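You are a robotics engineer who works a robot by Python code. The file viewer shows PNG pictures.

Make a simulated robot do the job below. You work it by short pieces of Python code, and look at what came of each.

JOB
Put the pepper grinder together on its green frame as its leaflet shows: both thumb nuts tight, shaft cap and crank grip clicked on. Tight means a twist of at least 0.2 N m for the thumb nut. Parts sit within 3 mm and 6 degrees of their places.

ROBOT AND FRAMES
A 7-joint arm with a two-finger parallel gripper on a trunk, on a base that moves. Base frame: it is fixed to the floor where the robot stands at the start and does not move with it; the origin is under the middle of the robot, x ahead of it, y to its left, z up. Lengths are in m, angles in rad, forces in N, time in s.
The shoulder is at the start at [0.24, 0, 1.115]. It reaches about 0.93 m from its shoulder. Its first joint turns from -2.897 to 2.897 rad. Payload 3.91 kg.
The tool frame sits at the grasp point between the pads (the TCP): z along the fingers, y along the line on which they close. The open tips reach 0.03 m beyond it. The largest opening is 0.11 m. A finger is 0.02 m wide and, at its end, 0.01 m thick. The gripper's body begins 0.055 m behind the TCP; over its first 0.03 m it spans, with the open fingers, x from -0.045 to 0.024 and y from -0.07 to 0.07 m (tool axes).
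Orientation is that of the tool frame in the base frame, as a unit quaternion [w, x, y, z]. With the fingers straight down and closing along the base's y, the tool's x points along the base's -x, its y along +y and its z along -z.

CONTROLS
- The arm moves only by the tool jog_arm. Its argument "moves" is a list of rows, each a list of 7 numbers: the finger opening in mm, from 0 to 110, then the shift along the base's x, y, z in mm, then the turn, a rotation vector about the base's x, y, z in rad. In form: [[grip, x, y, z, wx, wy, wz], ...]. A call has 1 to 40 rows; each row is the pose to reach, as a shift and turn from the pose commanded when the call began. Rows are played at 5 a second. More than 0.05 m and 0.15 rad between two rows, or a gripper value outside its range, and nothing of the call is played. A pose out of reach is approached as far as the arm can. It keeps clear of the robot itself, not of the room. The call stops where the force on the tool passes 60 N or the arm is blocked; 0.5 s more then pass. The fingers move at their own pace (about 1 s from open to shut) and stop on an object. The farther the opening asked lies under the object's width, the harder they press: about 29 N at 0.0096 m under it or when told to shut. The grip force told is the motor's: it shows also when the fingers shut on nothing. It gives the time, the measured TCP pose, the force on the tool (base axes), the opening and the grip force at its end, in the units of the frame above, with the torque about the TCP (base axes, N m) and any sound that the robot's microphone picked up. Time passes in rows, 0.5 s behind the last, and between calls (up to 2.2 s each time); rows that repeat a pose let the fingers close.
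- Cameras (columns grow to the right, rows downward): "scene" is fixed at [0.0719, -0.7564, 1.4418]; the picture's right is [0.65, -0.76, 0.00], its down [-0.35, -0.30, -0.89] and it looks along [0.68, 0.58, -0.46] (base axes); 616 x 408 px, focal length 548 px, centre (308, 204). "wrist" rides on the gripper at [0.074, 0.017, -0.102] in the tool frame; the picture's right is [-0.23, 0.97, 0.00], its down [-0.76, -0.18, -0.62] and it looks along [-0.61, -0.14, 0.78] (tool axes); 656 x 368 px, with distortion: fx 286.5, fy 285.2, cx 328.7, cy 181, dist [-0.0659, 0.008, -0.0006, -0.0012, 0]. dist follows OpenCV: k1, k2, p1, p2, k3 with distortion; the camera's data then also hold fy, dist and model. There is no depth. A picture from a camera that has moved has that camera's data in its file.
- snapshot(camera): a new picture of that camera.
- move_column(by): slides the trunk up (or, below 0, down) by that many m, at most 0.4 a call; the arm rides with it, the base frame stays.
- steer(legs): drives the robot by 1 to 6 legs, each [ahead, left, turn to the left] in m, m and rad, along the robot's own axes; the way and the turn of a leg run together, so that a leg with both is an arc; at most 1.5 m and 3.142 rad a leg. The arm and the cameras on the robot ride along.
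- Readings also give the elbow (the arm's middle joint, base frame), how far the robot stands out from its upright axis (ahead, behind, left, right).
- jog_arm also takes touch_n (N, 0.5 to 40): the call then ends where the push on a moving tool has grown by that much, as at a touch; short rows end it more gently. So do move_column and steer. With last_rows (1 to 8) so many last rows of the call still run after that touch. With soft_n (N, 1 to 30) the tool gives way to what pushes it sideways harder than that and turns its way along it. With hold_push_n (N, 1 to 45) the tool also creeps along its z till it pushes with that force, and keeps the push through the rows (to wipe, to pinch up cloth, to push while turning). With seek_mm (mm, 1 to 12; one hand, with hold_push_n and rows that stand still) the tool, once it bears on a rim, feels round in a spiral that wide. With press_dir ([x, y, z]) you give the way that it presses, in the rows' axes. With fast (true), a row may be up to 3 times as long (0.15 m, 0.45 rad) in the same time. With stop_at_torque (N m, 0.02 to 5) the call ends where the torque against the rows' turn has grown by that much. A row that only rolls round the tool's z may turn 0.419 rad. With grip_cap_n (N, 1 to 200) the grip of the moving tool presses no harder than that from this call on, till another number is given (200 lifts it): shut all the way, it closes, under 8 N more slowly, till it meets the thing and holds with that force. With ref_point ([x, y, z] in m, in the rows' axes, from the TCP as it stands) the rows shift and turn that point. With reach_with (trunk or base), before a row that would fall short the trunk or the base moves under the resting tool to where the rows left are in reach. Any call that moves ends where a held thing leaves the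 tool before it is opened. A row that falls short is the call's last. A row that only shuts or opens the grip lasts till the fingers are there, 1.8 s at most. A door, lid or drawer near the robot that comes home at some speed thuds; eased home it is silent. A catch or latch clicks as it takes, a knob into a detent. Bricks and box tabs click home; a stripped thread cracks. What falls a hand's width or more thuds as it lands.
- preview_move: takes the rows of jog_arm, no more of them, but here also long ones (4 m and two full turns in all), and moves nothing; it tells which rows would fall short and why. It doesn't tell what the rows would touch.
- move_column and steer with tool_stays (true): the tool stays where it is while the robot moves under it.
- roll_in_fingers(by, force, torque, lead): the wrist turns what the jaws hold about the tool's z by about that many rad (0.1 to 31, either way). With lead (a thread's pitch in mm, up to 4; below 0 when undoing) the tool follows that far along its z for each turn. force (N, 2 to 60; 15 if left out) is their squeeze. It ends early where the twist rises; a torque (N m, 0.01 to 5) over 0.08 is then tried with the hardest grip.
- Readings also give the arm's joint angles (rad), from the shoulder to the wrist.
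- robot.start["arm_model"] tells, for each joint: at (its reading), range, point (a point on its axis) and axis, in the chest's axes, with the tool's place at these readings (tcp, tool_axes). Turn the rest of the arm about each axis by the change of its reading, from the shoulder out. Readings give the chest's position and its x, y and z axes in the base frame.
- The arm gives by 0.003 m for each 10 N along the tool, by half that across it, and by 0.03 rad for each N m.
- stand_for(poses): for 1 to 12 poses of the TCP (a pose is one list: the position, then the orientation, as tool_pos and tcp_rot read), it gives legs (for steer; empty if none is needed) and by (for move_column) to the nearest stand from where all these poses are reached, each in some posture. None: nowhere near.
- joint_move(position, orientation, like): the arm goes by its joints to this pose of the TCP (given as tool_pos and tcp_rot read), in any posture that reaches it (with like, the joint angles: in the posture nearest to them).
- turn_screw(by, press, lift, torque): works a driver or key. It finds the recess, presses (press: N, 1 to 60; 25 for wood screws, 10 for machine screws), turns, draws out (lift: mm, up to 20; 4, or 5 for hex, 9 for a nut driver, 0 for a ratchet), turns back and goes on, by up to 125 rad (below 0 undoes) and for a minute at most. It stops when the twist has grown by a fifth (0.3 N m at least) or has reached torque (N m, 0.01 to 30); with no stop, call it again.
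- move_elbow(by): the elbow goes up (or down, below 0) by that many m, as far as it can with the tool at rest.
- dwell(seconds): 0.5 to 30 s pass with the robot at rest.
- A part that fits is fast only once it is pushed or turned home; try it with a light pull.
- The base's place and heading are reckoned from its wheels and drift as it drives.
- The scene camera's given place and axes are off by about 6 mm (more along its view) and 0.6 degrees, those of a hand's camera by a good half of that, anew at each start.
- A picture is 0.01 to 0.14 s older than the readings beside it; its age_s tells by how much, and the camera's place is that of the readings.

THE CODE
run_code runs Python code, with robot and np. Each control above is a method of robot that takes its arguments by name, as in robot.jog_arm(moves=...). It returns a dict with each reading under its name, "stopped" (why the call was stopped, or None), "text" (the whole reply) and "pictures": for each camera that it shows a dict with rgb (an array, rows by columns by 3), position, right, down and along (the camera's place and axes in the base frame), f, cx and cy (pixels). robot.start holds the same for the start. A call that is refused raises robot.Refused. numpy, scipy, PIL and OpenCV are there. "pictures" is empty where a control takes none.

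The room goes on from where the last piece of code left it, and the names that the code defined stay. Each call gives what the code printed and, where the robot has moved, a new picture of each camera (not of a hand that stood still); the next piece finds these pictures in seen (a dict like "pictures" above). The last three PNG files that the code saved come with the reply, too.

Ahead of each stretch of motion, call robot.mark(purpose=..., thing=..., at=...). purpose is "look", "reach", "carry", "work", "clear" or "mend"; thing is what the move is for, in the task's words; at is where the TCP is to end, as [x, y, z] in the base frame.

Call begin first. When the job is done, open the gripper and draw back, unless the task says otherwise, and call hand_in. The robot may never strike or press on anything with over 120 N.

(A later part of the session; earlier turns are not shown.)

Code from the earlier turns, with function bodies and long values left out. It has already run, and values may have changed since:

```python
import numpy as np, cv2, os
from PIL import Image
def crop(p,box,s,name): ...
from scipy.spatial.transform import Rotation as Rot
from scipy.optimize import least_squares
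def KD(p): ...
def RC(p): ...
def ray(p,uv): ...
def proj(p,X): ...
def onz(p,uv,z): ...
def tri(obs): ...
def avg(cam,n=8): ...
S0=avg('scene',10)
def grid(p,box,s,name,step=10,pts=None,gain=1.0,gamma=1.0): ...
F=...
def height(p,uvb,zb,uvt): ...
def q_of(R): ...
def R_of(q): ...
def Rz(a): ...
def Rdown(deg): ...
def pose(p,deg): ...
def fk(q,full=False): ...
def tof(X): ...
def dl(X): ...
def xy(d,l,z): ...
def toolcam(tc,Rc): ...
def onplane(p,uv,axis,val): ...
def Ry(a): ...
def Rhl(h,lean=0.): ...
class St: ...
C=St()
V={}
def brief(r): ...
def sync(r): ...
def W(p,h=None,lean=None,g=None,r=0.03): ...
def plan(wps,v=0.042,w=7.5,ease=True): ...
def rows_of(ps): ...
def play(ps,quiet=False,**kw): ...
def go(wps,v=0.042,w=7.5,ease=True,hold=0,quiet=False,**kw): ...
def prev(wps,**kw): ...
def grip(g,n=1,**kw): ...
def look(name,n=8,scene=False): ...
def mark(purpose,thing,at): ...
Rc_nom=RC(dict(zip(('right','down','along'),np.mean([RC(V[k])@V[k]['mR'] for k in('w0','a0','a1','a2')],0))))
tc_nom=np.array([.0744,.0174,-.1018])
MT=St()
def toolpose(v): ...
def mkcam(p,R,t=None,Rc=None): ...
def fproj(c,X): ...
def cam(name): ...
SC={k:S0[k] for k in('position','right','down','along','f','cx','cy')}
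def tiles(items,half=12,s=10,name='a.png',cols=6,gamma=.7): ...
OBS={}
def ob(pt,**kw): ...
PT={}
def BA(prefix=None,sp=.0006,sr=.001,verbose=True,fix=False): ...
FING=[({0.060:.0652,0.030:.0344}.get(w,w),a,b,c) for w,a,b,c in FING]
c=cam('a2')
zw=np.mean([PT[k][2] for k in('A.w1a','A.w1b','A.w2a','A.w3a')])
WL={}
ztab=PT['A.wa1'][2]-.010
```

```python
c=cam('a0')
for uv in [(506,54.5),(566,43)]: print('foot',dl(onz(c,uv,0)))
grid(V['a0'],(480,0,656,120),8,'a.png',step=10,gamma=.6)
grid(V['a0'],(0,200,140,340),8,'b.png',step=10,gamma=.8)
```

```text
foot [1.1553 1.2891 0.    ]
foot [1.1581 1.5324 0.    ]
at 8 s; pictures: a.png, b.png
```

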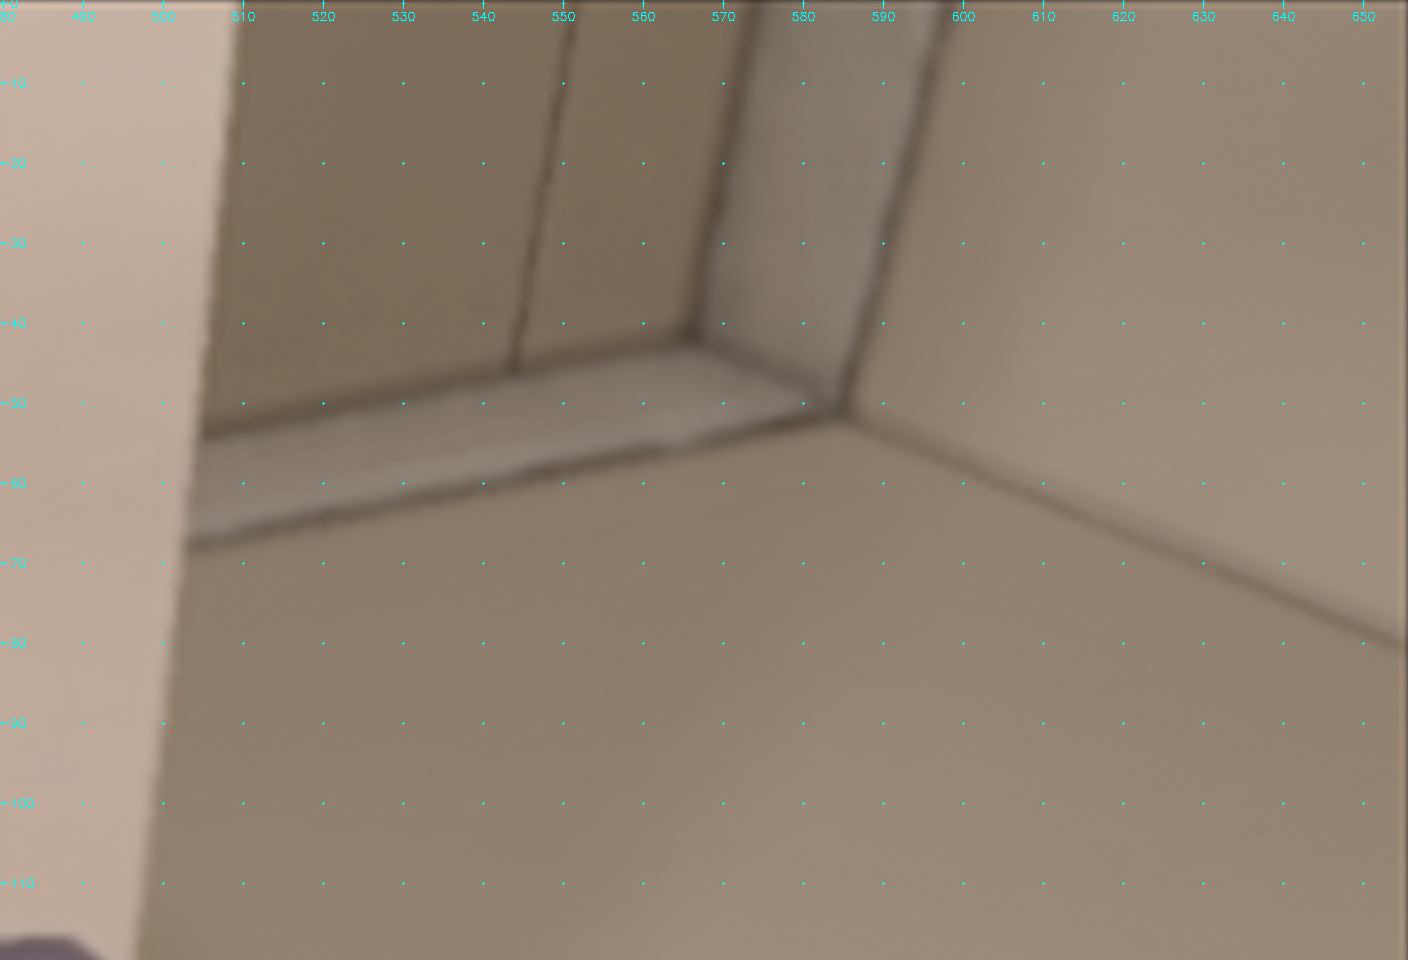

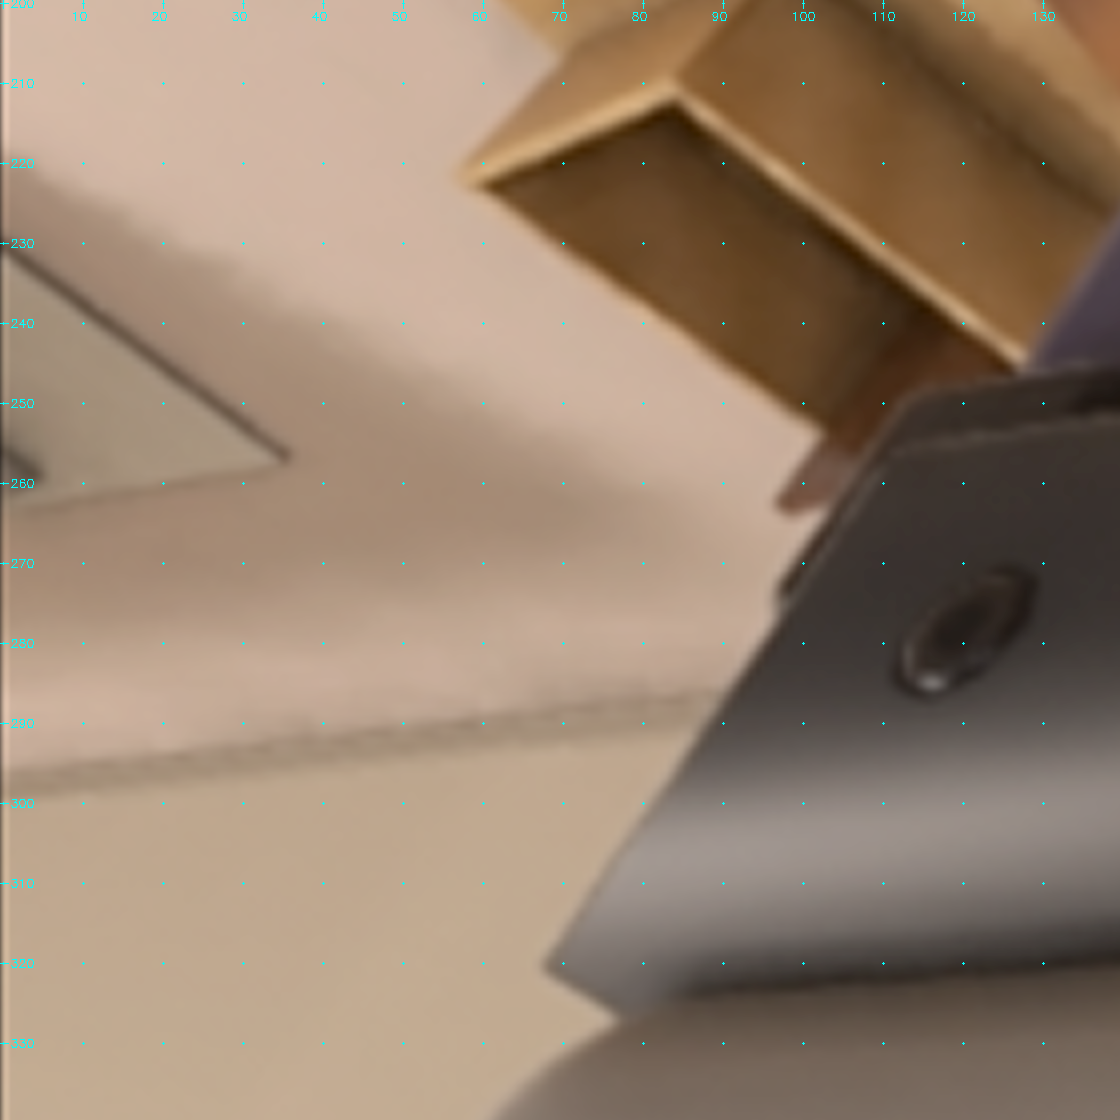

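```python
def u(h): return np.array([np.cos(np.radians(h)),np.sin(np.radians(h)),0.])
Z=np.array([0,0,1.])
def tcp_from_tip(tip,h,lean): return np.array(tip)-0.03*Rhl(h,lean)[:,2]
wc,wh=WL['w3']
G=tcp_from_tip(wc+.018*u(wh)-.018*Z,wh,15);print(G,dl(G))
mark('reach','wall panel',G)
go(W(G+.042*Z-.02*u(-12.6),wh,15,22),quiet=True)
go(W(G+.032*Z),v=.005,ease=False,touch_n=3)
p=look('a3',8,True);grid(p,(200,0,480,240),5,'a.png',step=10,gamma=.65)
```

```text
[1.2031 0.4069 0.921 ] [1.0933 0.6463 0.921 ]
time: 11.0 | tool_pos: [1.2027, 0.4088, 0.9533] | contact_force: [0.9, -0.2, 0.3] | torque: [-0.03, 0.01, -0.02] | width: 0.0224 | gripper_force: 0.0 | joint angles: [-0.846, 1.681, 1.663, 0.942, -1.449, -1.587, 1.477] | joints allow a turn about the tool's z of: [1.396, -4.538] | robot x, y, heading: [0.2926, 0.3041, -0.221] | chest position: [0.4297, 0.2755, 1.1144]
  cmd [1.2031 0.4069 0.953 ] h -102.61 meas-cmd mm [-0.4  1.9  0.3] rot deg [ 0.21 -0.01  0.08]
a3 cam in meas tool [ 0.0742  0.0162 -0.1007] in cmd tool [ 0.0756  0.0154 -0.1007]
at 11 s; pictures: scene, wrist, a.png
```

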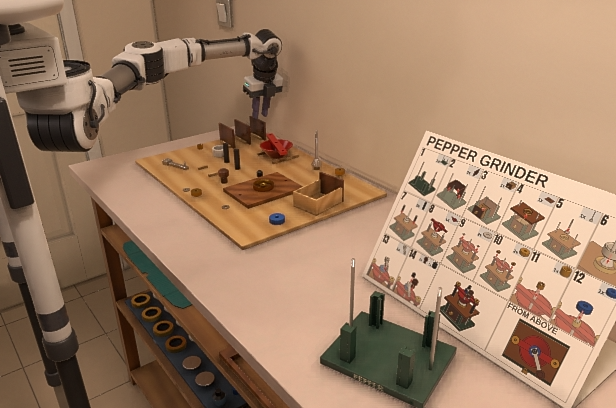

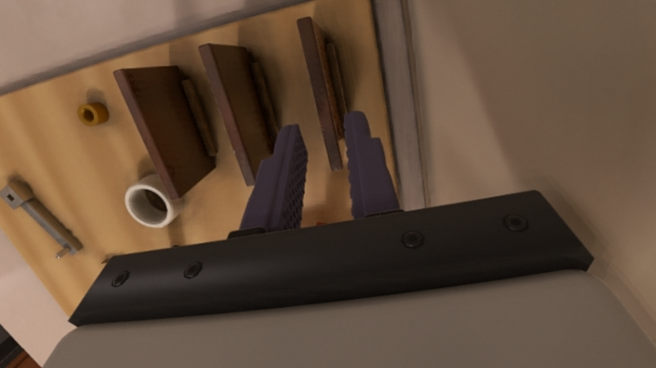

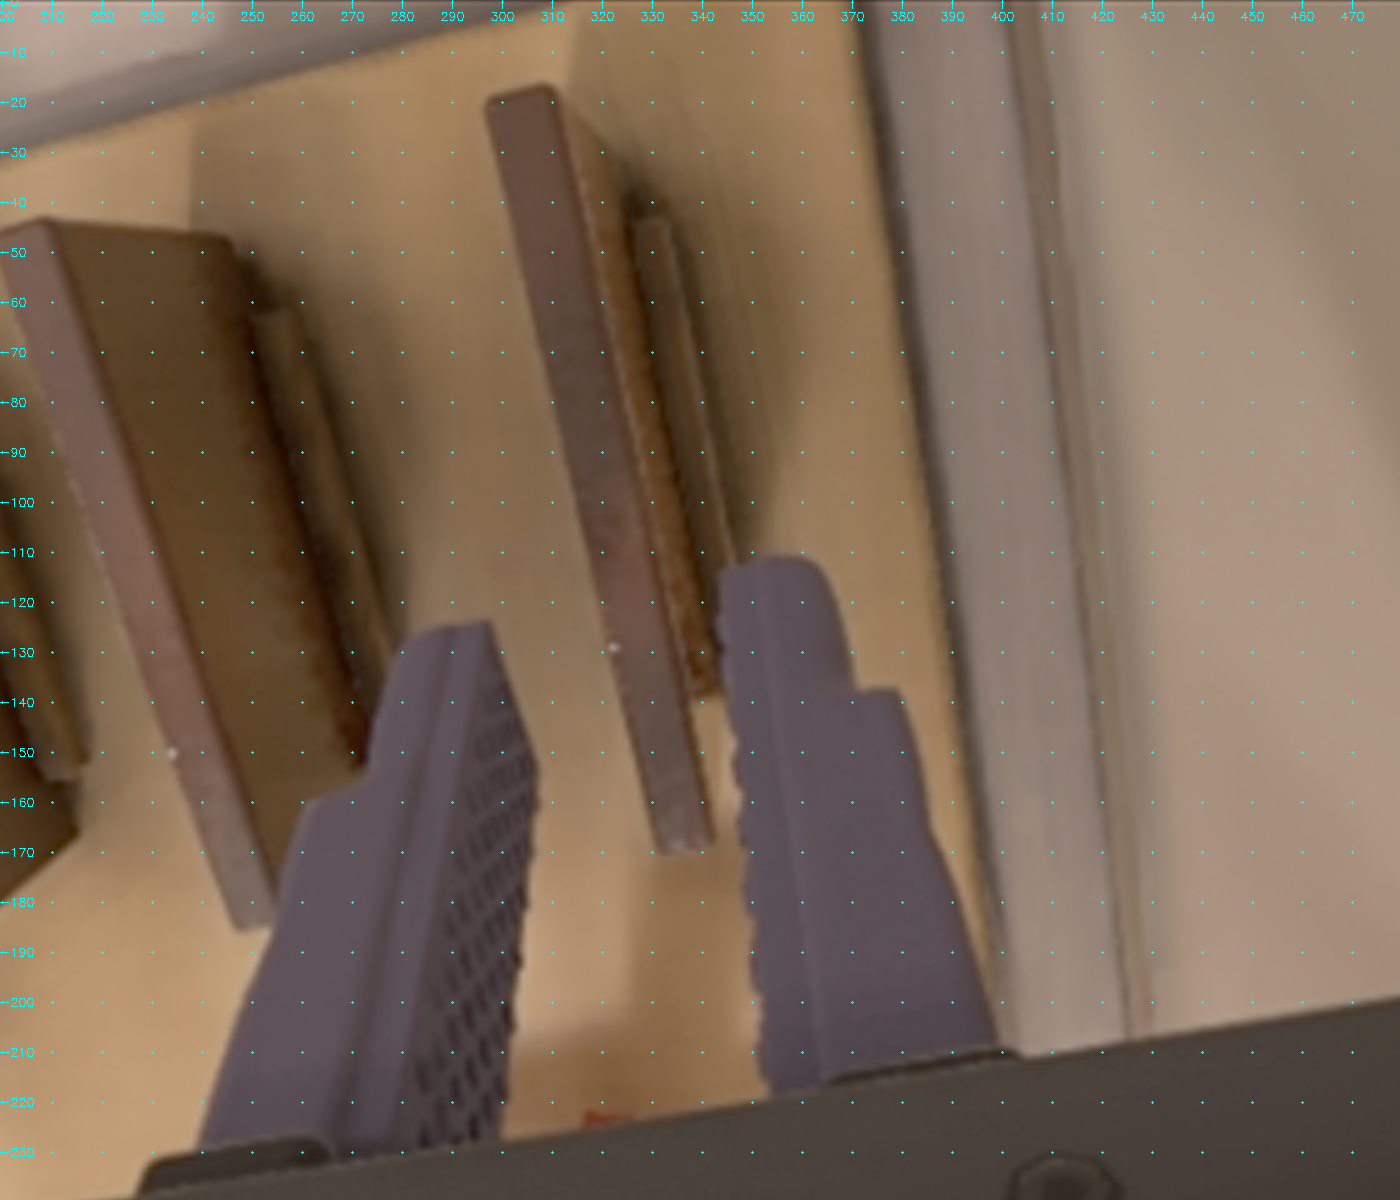

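```python
ob('A.w3a',a3=(310.5,16.0));ob('A.w2a',a3=(209.3,42.8))
ob('A.w3c',a2=(396,23.7),a3=(296.6,19.4));ob('A.w3d',a2=(416.5,146.8),a3=(342.5,168.8));ob('A.w3e',a2=(406.2,148.7),a3=(331.2,171))
ob('A.w2e',a2=(332.6,159.7),a3=(247,186.7))
FING+=[(.0224,1,1,(343.3,113.7)),(.0224,-1,1,(297.6,123.3)),(.0224,-1,-1,(307.6,154.5))]
print(np.round(BA(sp=.0008),1).T)
c=cam('a3');zw=np.mean([PT[k][2] for k in('A.w1a','A.w1b','A.w2a','A.w3a','A.w3c','A.w3d','A.w3e')])
Q=np.array([onz(c,uv,zw) for uv in [(296.6,19.4),(310.5,16),(342.5,168.8),(331.2,171)]]);e=(Q[2]+Q[3]-Q[0]-Q[1])/2
wc=Q.mean(0);wh=np.degrees(np.arctan2(e[1],e[0]));print(wc,wh,np.linalg.norm(e),np.linalg.norm(Q[0]-Q[1]))
G=tcp_from_tip(wc+.018*u(wh)-.018*Z,wh,15);print(G-c['tp'],c['tp']-C.p)
r=least_squares(lambda h:fproj(c,onz(c,(209.3,42.8),zw)-[0,0,h[0]])[0]-[246.3,47],[.05]);print(r.x,r.fun)
```

```text
mount [ 0.072   0.0187 -0.1016] rot deg [-0.1131  0.1066  0.2645] sd [0.4768 0.4611 1.3848] [0.1659 0.1461 0.1184] fg [-0.3419  0.7189 -0.0706] rms 0.10658776321765803 frms 0.3590668490943068
a0 [ 0.12  0.78 -0.21] [ 0.02  0.   -0.01]
a1 [-0.44 -1.1  -0.03] [-0.02  0.01 -0.  ]
a2 [-0.15  0.49 -0.09] [0.   0.   0.02]
a3 [ 0.48 -0.27  0.33] [-0. -0. -0.]
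A.wa1 [0.8199 0.297  0.8555] sd [1.  1.1 2.3]
A.wa2 [0.8187 0.1498 0.856 ] sd [1.2 1.8 2.5]
A.nut1 [0.8162 0.2529 0.8677] sd [1.1 1.3 2.3]
A.hub [0.8938 0.4747 0.8641] sd [0.8 0.7 1.9]
A.bush [1.0292 0.497  0.8632] sd [0.7 0.7 1.7]
A.pin [0.9017 0.4053 0.8741] sd [0.8 0.7 1.8]
A.deckh [0.8739 0.1586 0.8639] sd [1.1 1.7 2.4]
A.w1a [1.1138 0.4959 0.9101] sd [0.6 0.6 1.6]
A.w1b [1.0954 0.4148 0.9105] sd [0.8 0.7 2. ]
A.w2a [1.1673 0.4839 0.9102] sd [0.6 0.6 1.8]
A.w3a [1.2208 0.472  0.9102] sd [0.7 0.7 1.9]
A.w3c [1.2138 0.4736 0.9099] sd [0.6 0.7 2.1]
A.w3d [1.2026 0.3915 0.9114] sd [0.6 0.9 2.2]
A.w3e [1.1954 0.3921 0.9094] sd [0.6 0.9 2.2]
A.w2e [1.1416 0.4034 0.9085] sd [0.7 0.8 2.2]
big []
[[-0.4  0.2  0.  -0.2 -0.  -0.2 -0.2  0.3  0.   0.4 -0.   0.1]
 [-0.4  0.  -0.8 -0.1  1.2 -0.   0.3  0.1  0.3 -0.  -0.  -0.3]]
[1.2082 0.4323 0.9102] -102.74261699593157 0.08300871775572029 0.007144566733922631
[ 0.0003 -0.0019 -0.0312] [-0.0009  0.0021 -0.0007]
[0.06] [ 0.07   -0.7172]
at 11 s; pictures: none, as the robot has not moved
```

```python
Gc=C.p+(G-c['tp'])
mark('reach','wall panel',Gc)
go(W(Gc,wh,15),v=.015,quiet=True)
grip(0,2)
p=look('a4',8)
mark('carry','wall panel',Gc+.09*Z-.06*u(-12.6))
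go([W(Gc+.035*Z,r=.01),W(Gc+.10*Z-.05*u(-12.6))],v=.03)
p=look('a5',8,True)
ims=[grid(V[k],(240,0,420,240),4,None,step=10,gamma=.65) for k in('a4','a5')];Image.fromarray(np.hstack(ims)).save('a.png')
```

```text
time: 13.2 | tool_pos: [1.2034, 0.4062, 0.9236] | contact_force: [-0.5, -0.2, 1.3] | mean force: [-0.01, 0.21, 0.46] | torque: [0.0, -0.02, 0.01] | width: 0.0069 | gripper_force: 28.7 | joint angles: [-0.845, 1.639, 1.691, 0.955, -1.429, -1.541, 1.461] | joints allow a turn about the tool's z of: [1.396, -4.538] | robot x, y, heading: [0.2926, 0.3041, -0.221] | chest position: [0.4289, 0.2759, 1.1171]
  cmd [1.2034 0.405  0.9219] h -102.74 meas-cmd mm [0.  1.2 1.7] rot deg [ 0.3  -0.05 -0.21]
a4 cam in meas tool [ 0.0738  0.0165 -0.1008] in cmd tool [ 0.0748  0.0165 -0.1026]
time: 14.8 | tool_pos: [1.1543, 0.4188, 1.0234] | contact_force: [-0.6, -0.9, -0.8] | torque: [0.02, -0.03, -0.02] | width: 0.0069 | gripper_force: 28.6 | joint angles: [-1.011, 1.789, 1.593, 1.194, -1.524, -1.677, 1.4] | joints allow a turn about the tool's z of: [1.571, -4.363] | robot x, y, heading: [0.2926, 0.3041, -0.221] | chest position: [0.43, 0.2747, 1.1151]
  cmd [1.1546 0.4159 1.0219] h -102.74 meas-cmd mm [-0.3  2.9  1.5] rot deg [-0.02  0.09  0.22]
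a5 cam in meas tool [ 0.074   0.016  -0.1016] in cmd tool [ 0.0772  0.0151 -0.1022]
at 15 s; pictures: scene, wrist, a.png
```

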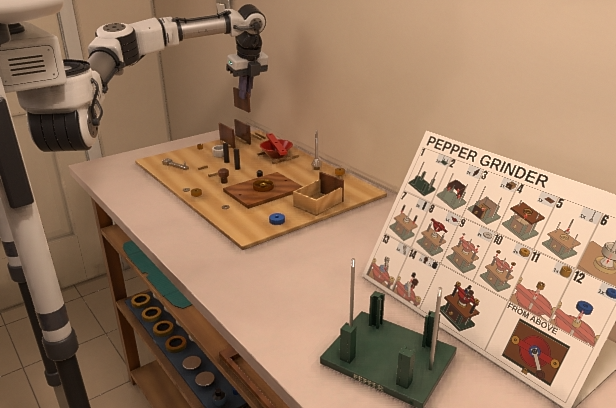

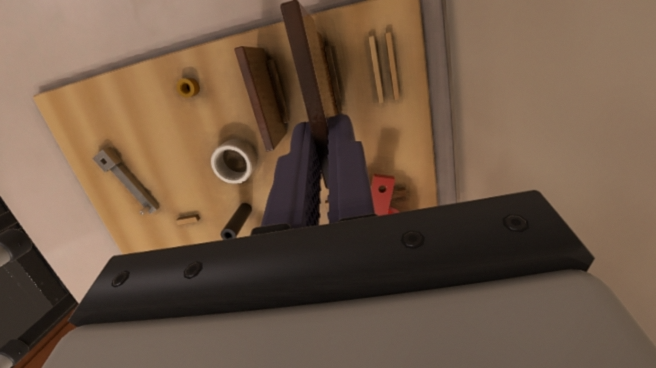

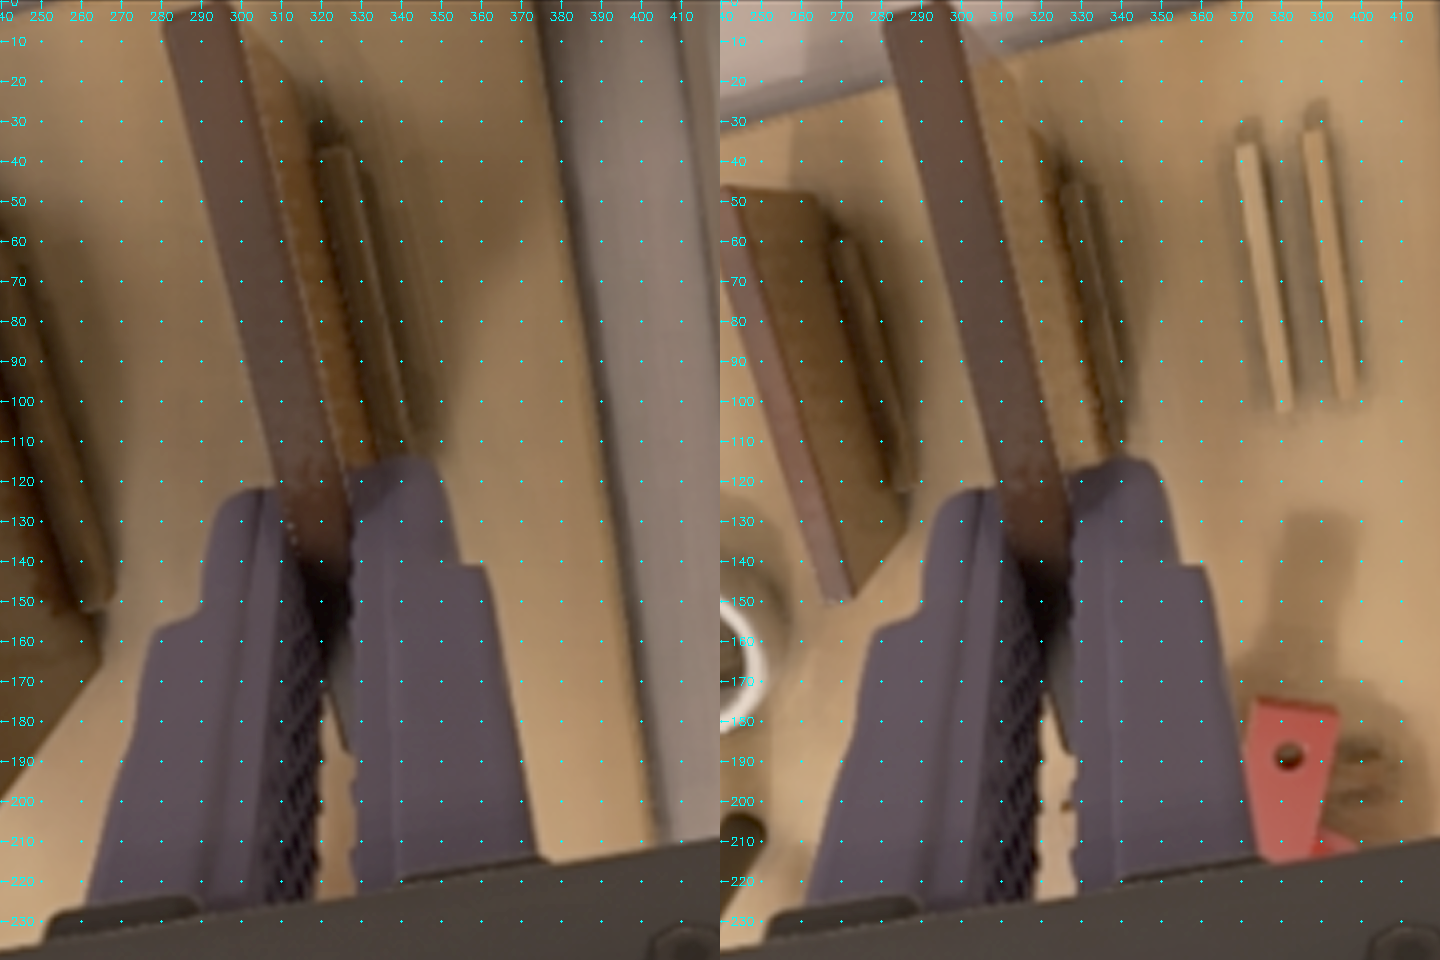

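```python
SOB={'A.wa1':(186,189.4),'A.wa2':(225.3,206.6),'A.nut1':(195.7,190),'A.deckh':(239.6,194.3),'A.w3a':(250.6,115.2),'A.w2a':(235.4,118.4),'A.w1a':(219.7,122.1),'A.w1b':(233.3,128.7),'A.w3d':(265.2,121.7),'A.bush':(199.5,144.3)}
SC0={k:S0[k] for k in('position','right','down','along','f','cx','cy')}
def scam(x):
    R=RC(SC0)@Rot.from_rotvec(x[3:6]).as_matrix().T;c=dict(SC0);c.update(position=SC0['position']+x[:3],right=R[0],down=R[1],along=R[2]);return c
XA=np.array([PT[k] for k in SOB]);UA=np.array(list(SOB.values()))
r=least_squares(lambda x:np.r_[(fproj(scam(x),XA)-UA).ravel()/.4,x[:3]/.012,x[3:]/.015],np.zeros(6),x_scale=1e-3);print(r.x,np.degrees(r.x[3:]));SC=scam(r.x);print((fproj(SC,XA)-UA).round(1).T)
for zf in(.85,.857,.864):
    C4=np.array([onz(SC,F[k],zf) for k in('fl','fr','br','bl')]);print(zf,C4.mean(0),np.linalg.norm(C4[0]-C4[1]),np.linalg.norm(C4[1]-C4[2]))
zf=.857;C4=np.array([onz(SC,F[k],zf) for k in('fl','fr','br','bl')]);fc=C4.mean(0)
e=(C4[2]-C4[1])+(C4[3]-C4[0]); a1=np.arctan2(e[1],e[0]); e=(C4[0]-C4[1])+(C4[3]-C4[2]); a2=np.arctan2(e[1],e[0])-np.pi/2
fa=(a1+a2)/2;print(fc,np.degrees([a1,a2]))
La=onz(SC,(363,277),.845);Lb=onz(SC,(571,407),.845);e=(Lb-La)/np.linalg.norm(Lb-La)
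o,d=ray(SC,(426,130.5));Lt=o+d*((La-o)@e)/(d@e);print(La,Lb,Lt,tof(La),tof(Lb),tof(Lt))
```

```text
[ 0.0058  0.0155  0.0108  0.0038  0.0062 -0.0033] [ 0.2164  0.3572 -0.1905]
[[ 0.  -0.1 -0.   0.   0.1  0.1  0.1  0.3 -0.2 -0.2]
 [-0.3 -0.2  0.1  0.  -0.2  0.1  0.   0.6 -0.3  0.1]]
0.85 [ 0.6571 -0.4088  0.85  ] 0.16926541482287175 0.1343397999831768
0.857 [ 0.6504 -0.4127  0.857 ] 0.16729907523359158 0.13277918780850817
0.864 [ 0.6436 -0.4165  0.864 ] 0.16533273564431136 0.13121857563383968
[ 0.6504 -0.4127  0.857 ] [6.6803 7.0679]
[ 0.8041 -0.2561  0.845 ] [ 0.7326 -0.6617  0.845 ] [ 0.9508 -0.282   1.1055] [171.3678 137.0445 -12.    ] [  51.8563 -257.0538  -12.    ] [313.9133  93.8171 248.4609]
at 15 s; pictures: none, as the robot has not moved
```

```python
def FR(x,y,z): return fc+Rz(fa)@np.array([x,y,z])*1e-3
mark('carry','wall panel',FR(-26,47,69))
off=C.p-toolpose(V['a5'])[0]
r=robot.steer(legs=[[0.,-0.135,0.]]);C.last=r;print(r['text']);sync(r)
p=look('b0',8,True);C.p=toolpose(p)[0]+off*.5
B1=W((0.725,-0.325,1.10),-132,15)
path=[W((1.03,0.20,1.08),-105,r=.08),W((0.84,-0.05,1.11),-115,r=.1),B1]
prev(path+[W(FR(-26,47,150),-173)])
go(path)
p=look('b1',8,True);grid(p,(0,0,656,260),2.4,'a.png',step=0)
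```

```text
time: 16.8
tool_pos: [1.1258, 0.2844, 1.023]
tcp_rot: [-0.082, 0.773, 0.62, 0.101]
contact_force: [-0.6, 0.8, 0.1]
torque: [-0.03, -0.01, 0.02]
width: 0.0069
gripper_force: 28.9
joint angles: [-1.009, 1.789, 1.593, 1.192, -1.524, -1.677, 1.401]
elbow: [0.7716, 0.3466, 1.1928]
trunk travel left (down, up): [-0.63, 0.053]
robot x, y, heading: [0.2623, 0.1729, -0.223]
stands out: [0.872, 0.34, 0.367, 0.34]
chest position: [0.4013, 0.143, 1.1146]
chest axes: [[0.9753, -0.221, 0.0], [0.221, 0.9753, 0.0001], [0.0, -0.0001, 1.0]]
b0 cam in meas tool [ 0.0735  0.017  -0.101 ] in cmd tool [ 0.0735  0.017  -0.101 ]
25 rows: every row is in reach
time: 21.2 | tool_pos: [0.7244, -0.3226, 1.1022] | contact_force: [-0.1, -0.6, -0.4] | torque: [0.02, 0.02, 0.01] | width: 0.0069 | gripper_force: 28.7 | joint angles: [0.106, 2.037, 1.532, 1.604, -1.941, -1.84, 0.375] | joints allow a turn about the tool's z of: [2.618, -3.316] | robot x, y, heading: [0.2622, 0.1726, -0.223] | chest position: [0.4012, 0.1427, 1.1144]
  cmd [ 0.725 -0.325  1.1  ] h -132.0 meas-cmd mm [-0.6  2.4  2.2] rot deg [ 0.34 -0.19 -0.13]
b1 cam in meas tool [ 0.0754  0.0178 -0.1012] in cmd tool [ 0.0765  0.0161 -0.1034]
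at 21 s; pictures: scene, wrist, a.png
```

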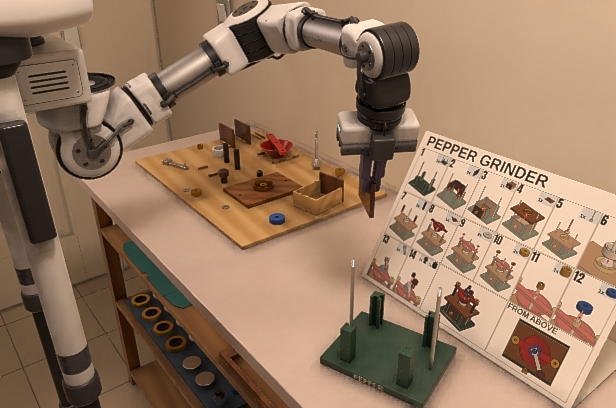

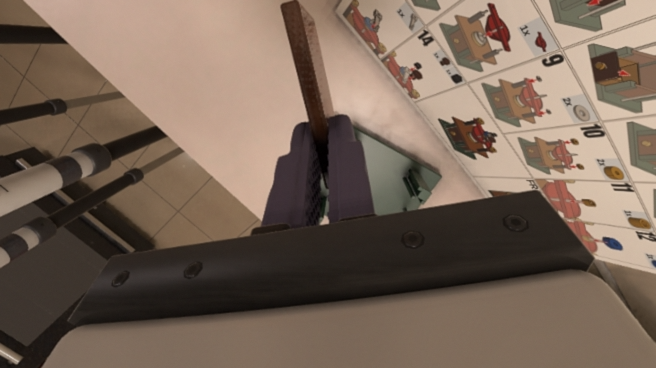

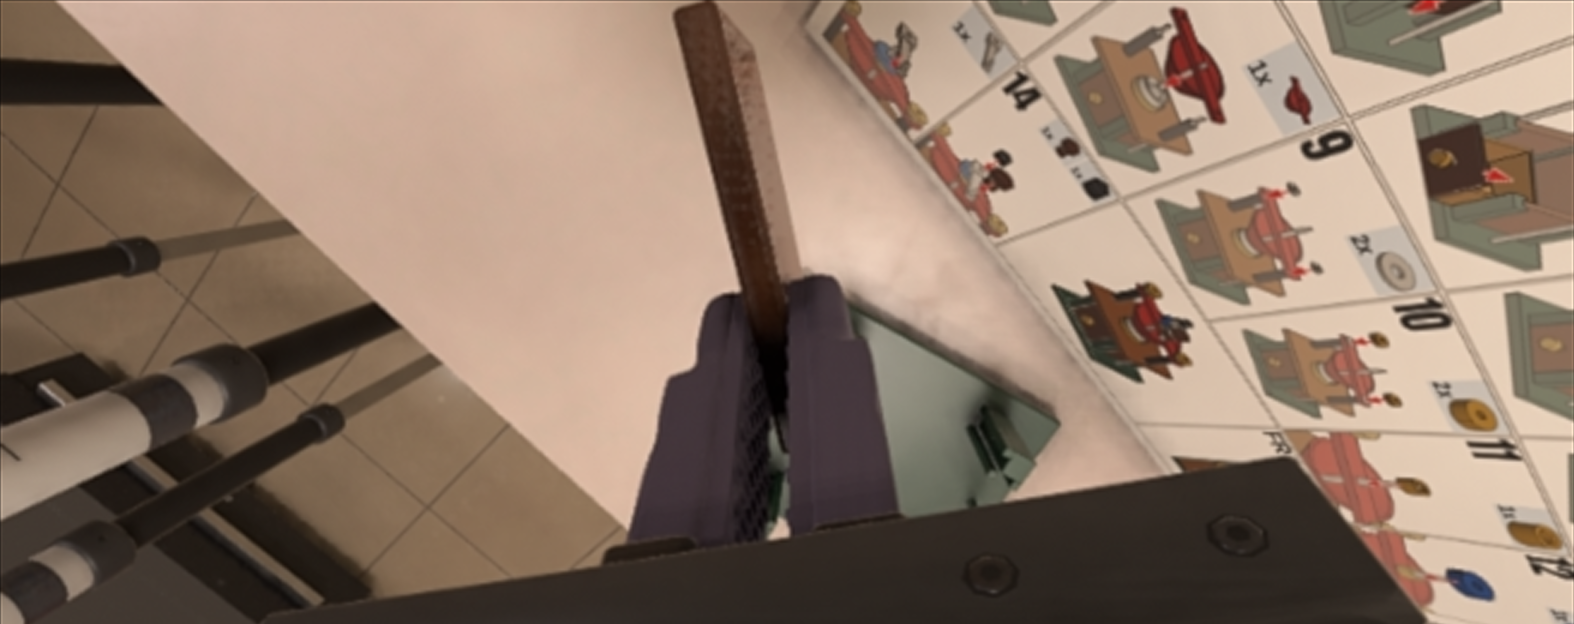

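```python
go(W(FR(-20,40,240),-160,15));p=look('b2',8,True);grid(p,(0,0,656,260),2.4,'a.png',step=0,gamma=.7)
go(W(FR(-26,46,175),np.degrees(fa)-180,15),v=.03);p=look('b3',10,True);grid(p,(140,0,560,240),3.8,'b.png',step=20,gamma=.6)
grid(V['b3_s'],(310,150,470,408),5,'c.png',step=20,gamma=.7)
```

```text
time: 22.9 | tool_pos: [0.6262, -0.3718, 1.098] | contact_force: [-1.0, 0.1, 0.4] | torque: [0.01, 0.0, -0.03] | width: 0.0069 | gripper_force: 28.8 | joint angles: [0.325, 2.012, 1.513, 1.618, -1.864, -1.819, 0.627] | joints allow a turn about the tool's z of: [2.269, -3.665] | robot x, y, heading: [0.2622, 0.1726, -0.223] | chest position: [0.4009, 0.1424, 1.1128]
  cmd [ 0.6257 -0.3754  1.097 ] h -160.0 meas-cmd mm [0.5 3.6 1. ] rot deg [ 0.05 -0.16  0.1 ]
b2 cam in meas tool [ 0.0737  0.0168 -0.1022] in cmd tool [ 0.0753  0.0135 -0.1029]
time: 24.1 | tool_pos: [0.6188, -0.3679, 1.0317] | contact_force: [-0.5, 0.2, -1.1] | torque: [-0.03, 0.02, 0.01] | width: 0.0069 | gripper_force: 29.0 | joint angles: [0.297, 1.923, 1.562, 1.763, -1.74, -1.707, 0.754] | joints allow a turn about the tool's z of: [2.269, -3.665] | robot x, y, heading: [0.2622, 0.1726, -0.223] | chest position: [0.4005, 0.143, 1.1133]
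  cmd [ 0.619  -0.3701  1.032 ] h -173.13 meas-cmd mm [-0.2  2.2 -0.3] rot deg [ 0.13 -0.07  0.08]
b3 cam in meas tool [ 0.073   0.0159 -0.1018] in cmd tool [ 0.0728  0.0138 -0.1016]
at 24 s; pictures: scene, wrist, a.png, b.png, c.png
```

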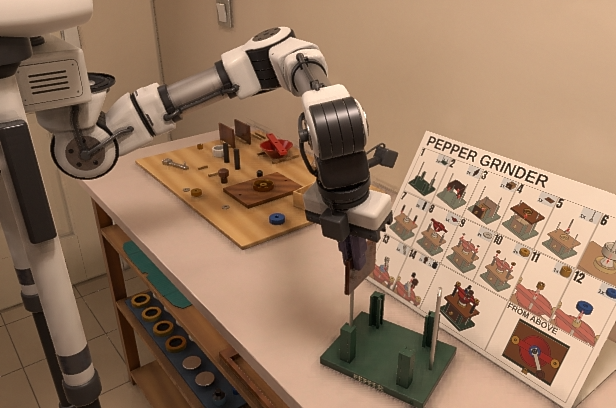

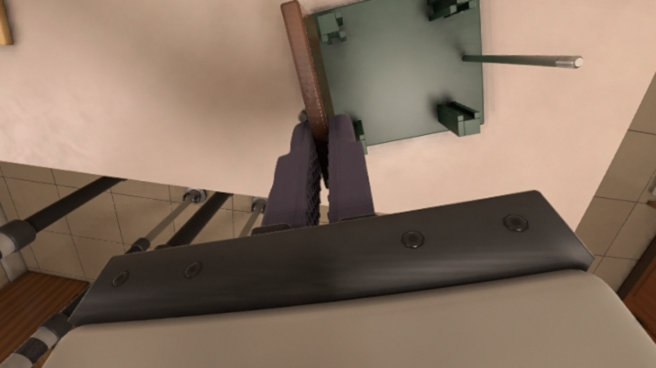

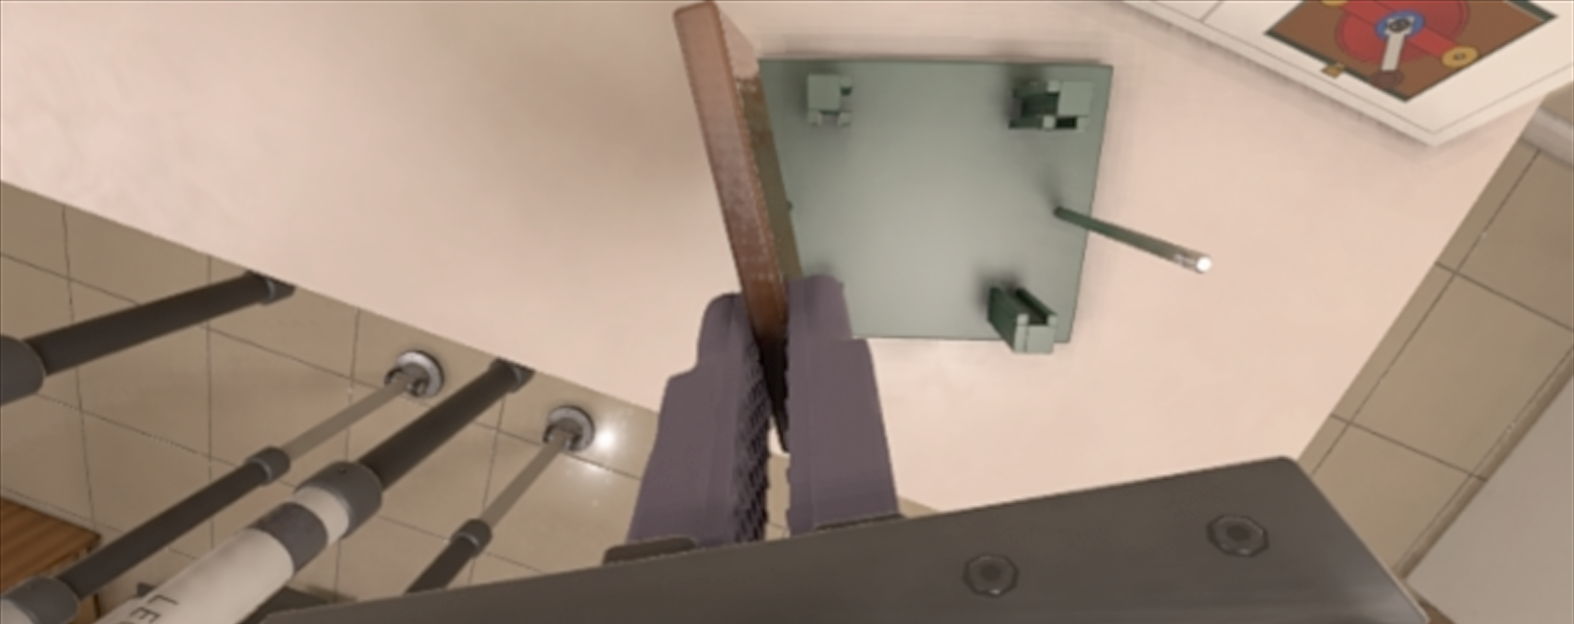

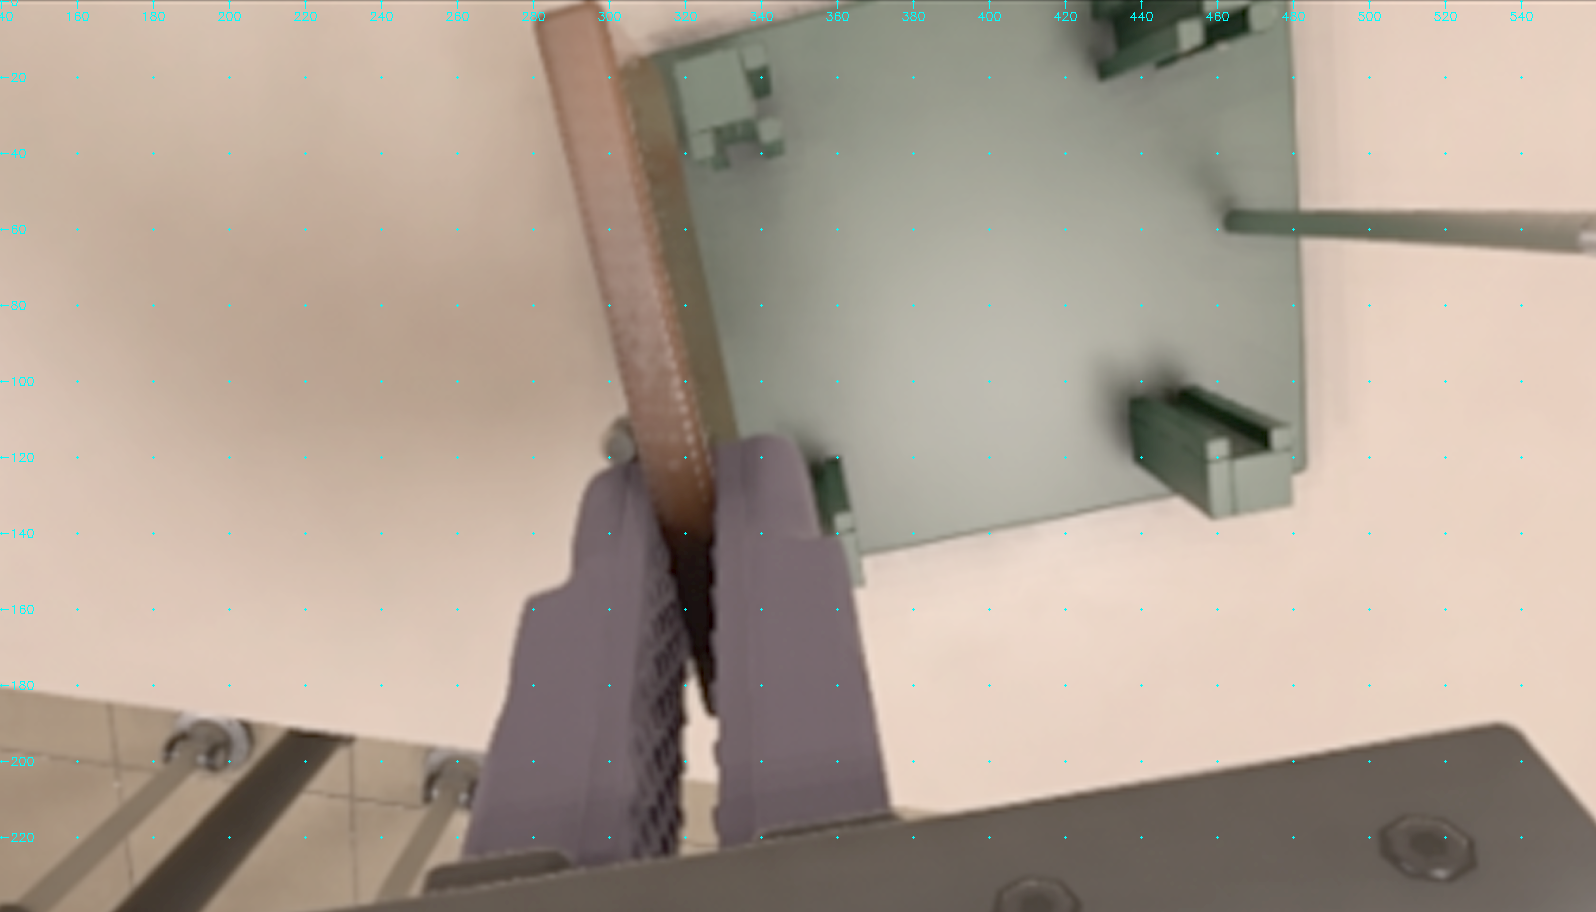

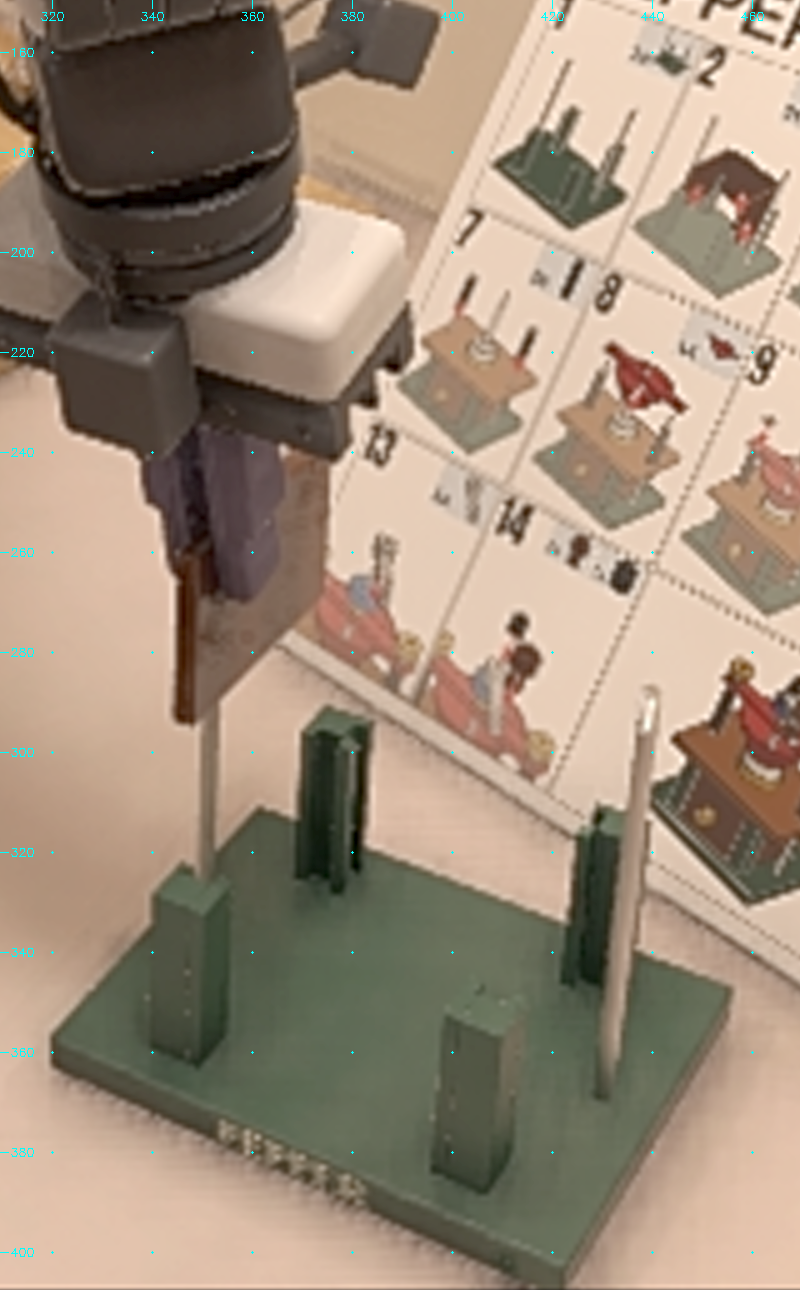

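```python
def sheet(items,name,s=10,cols=3,gamma=.6,step=5):
    ims=[]
    for it in items:
        n,box=it[0],it[1]
        im=grid(V[n],box,s,None,step=step,gamma=gamma,pts=it[2] if len(it)>2 else None);cv2.putText(im,n,(5,im.shape[0]-6),0,.6,(255,255,0),1);ims.append(im)
    H=max(i.shape[0] for i in ims);Wd=max(i.shape[1] for i in ims)
    ims=[np.pad(i,((0,H-i.shape[0]),(0,Wd-i.shape[1]),(0,0))) for i in ims]
    while len(ims)%cols: ims.append(ims[0]*0)
    Image.fromarray(np.vstack([np.hstack(ims[i:i+cols]) for i in range(0,len(ims),cols)])).save(name)
sheet([('b2',(310,15,365,65)),('b2',(415,15,470,65)),('b2',(405,110,460,160)),('b3',(300,0,355,50)),('b3',(430,0,485,50)),('b3',(432,95,487,145))],'a.png')
sheet([('b2',(475,90,515,125)),('b2',(430,70,470,105)),('b3',(555,45,595,80)),('b3',(450,40,490,75)),('b3',(345,120,385,155)),('b3',(285,100,325,135)),('b1',(410,160,450,195)),('b1',(400,180,440,215))],'b.png',cols=4)
```

```text
at 24 s; pictures: a.png, b.png
```

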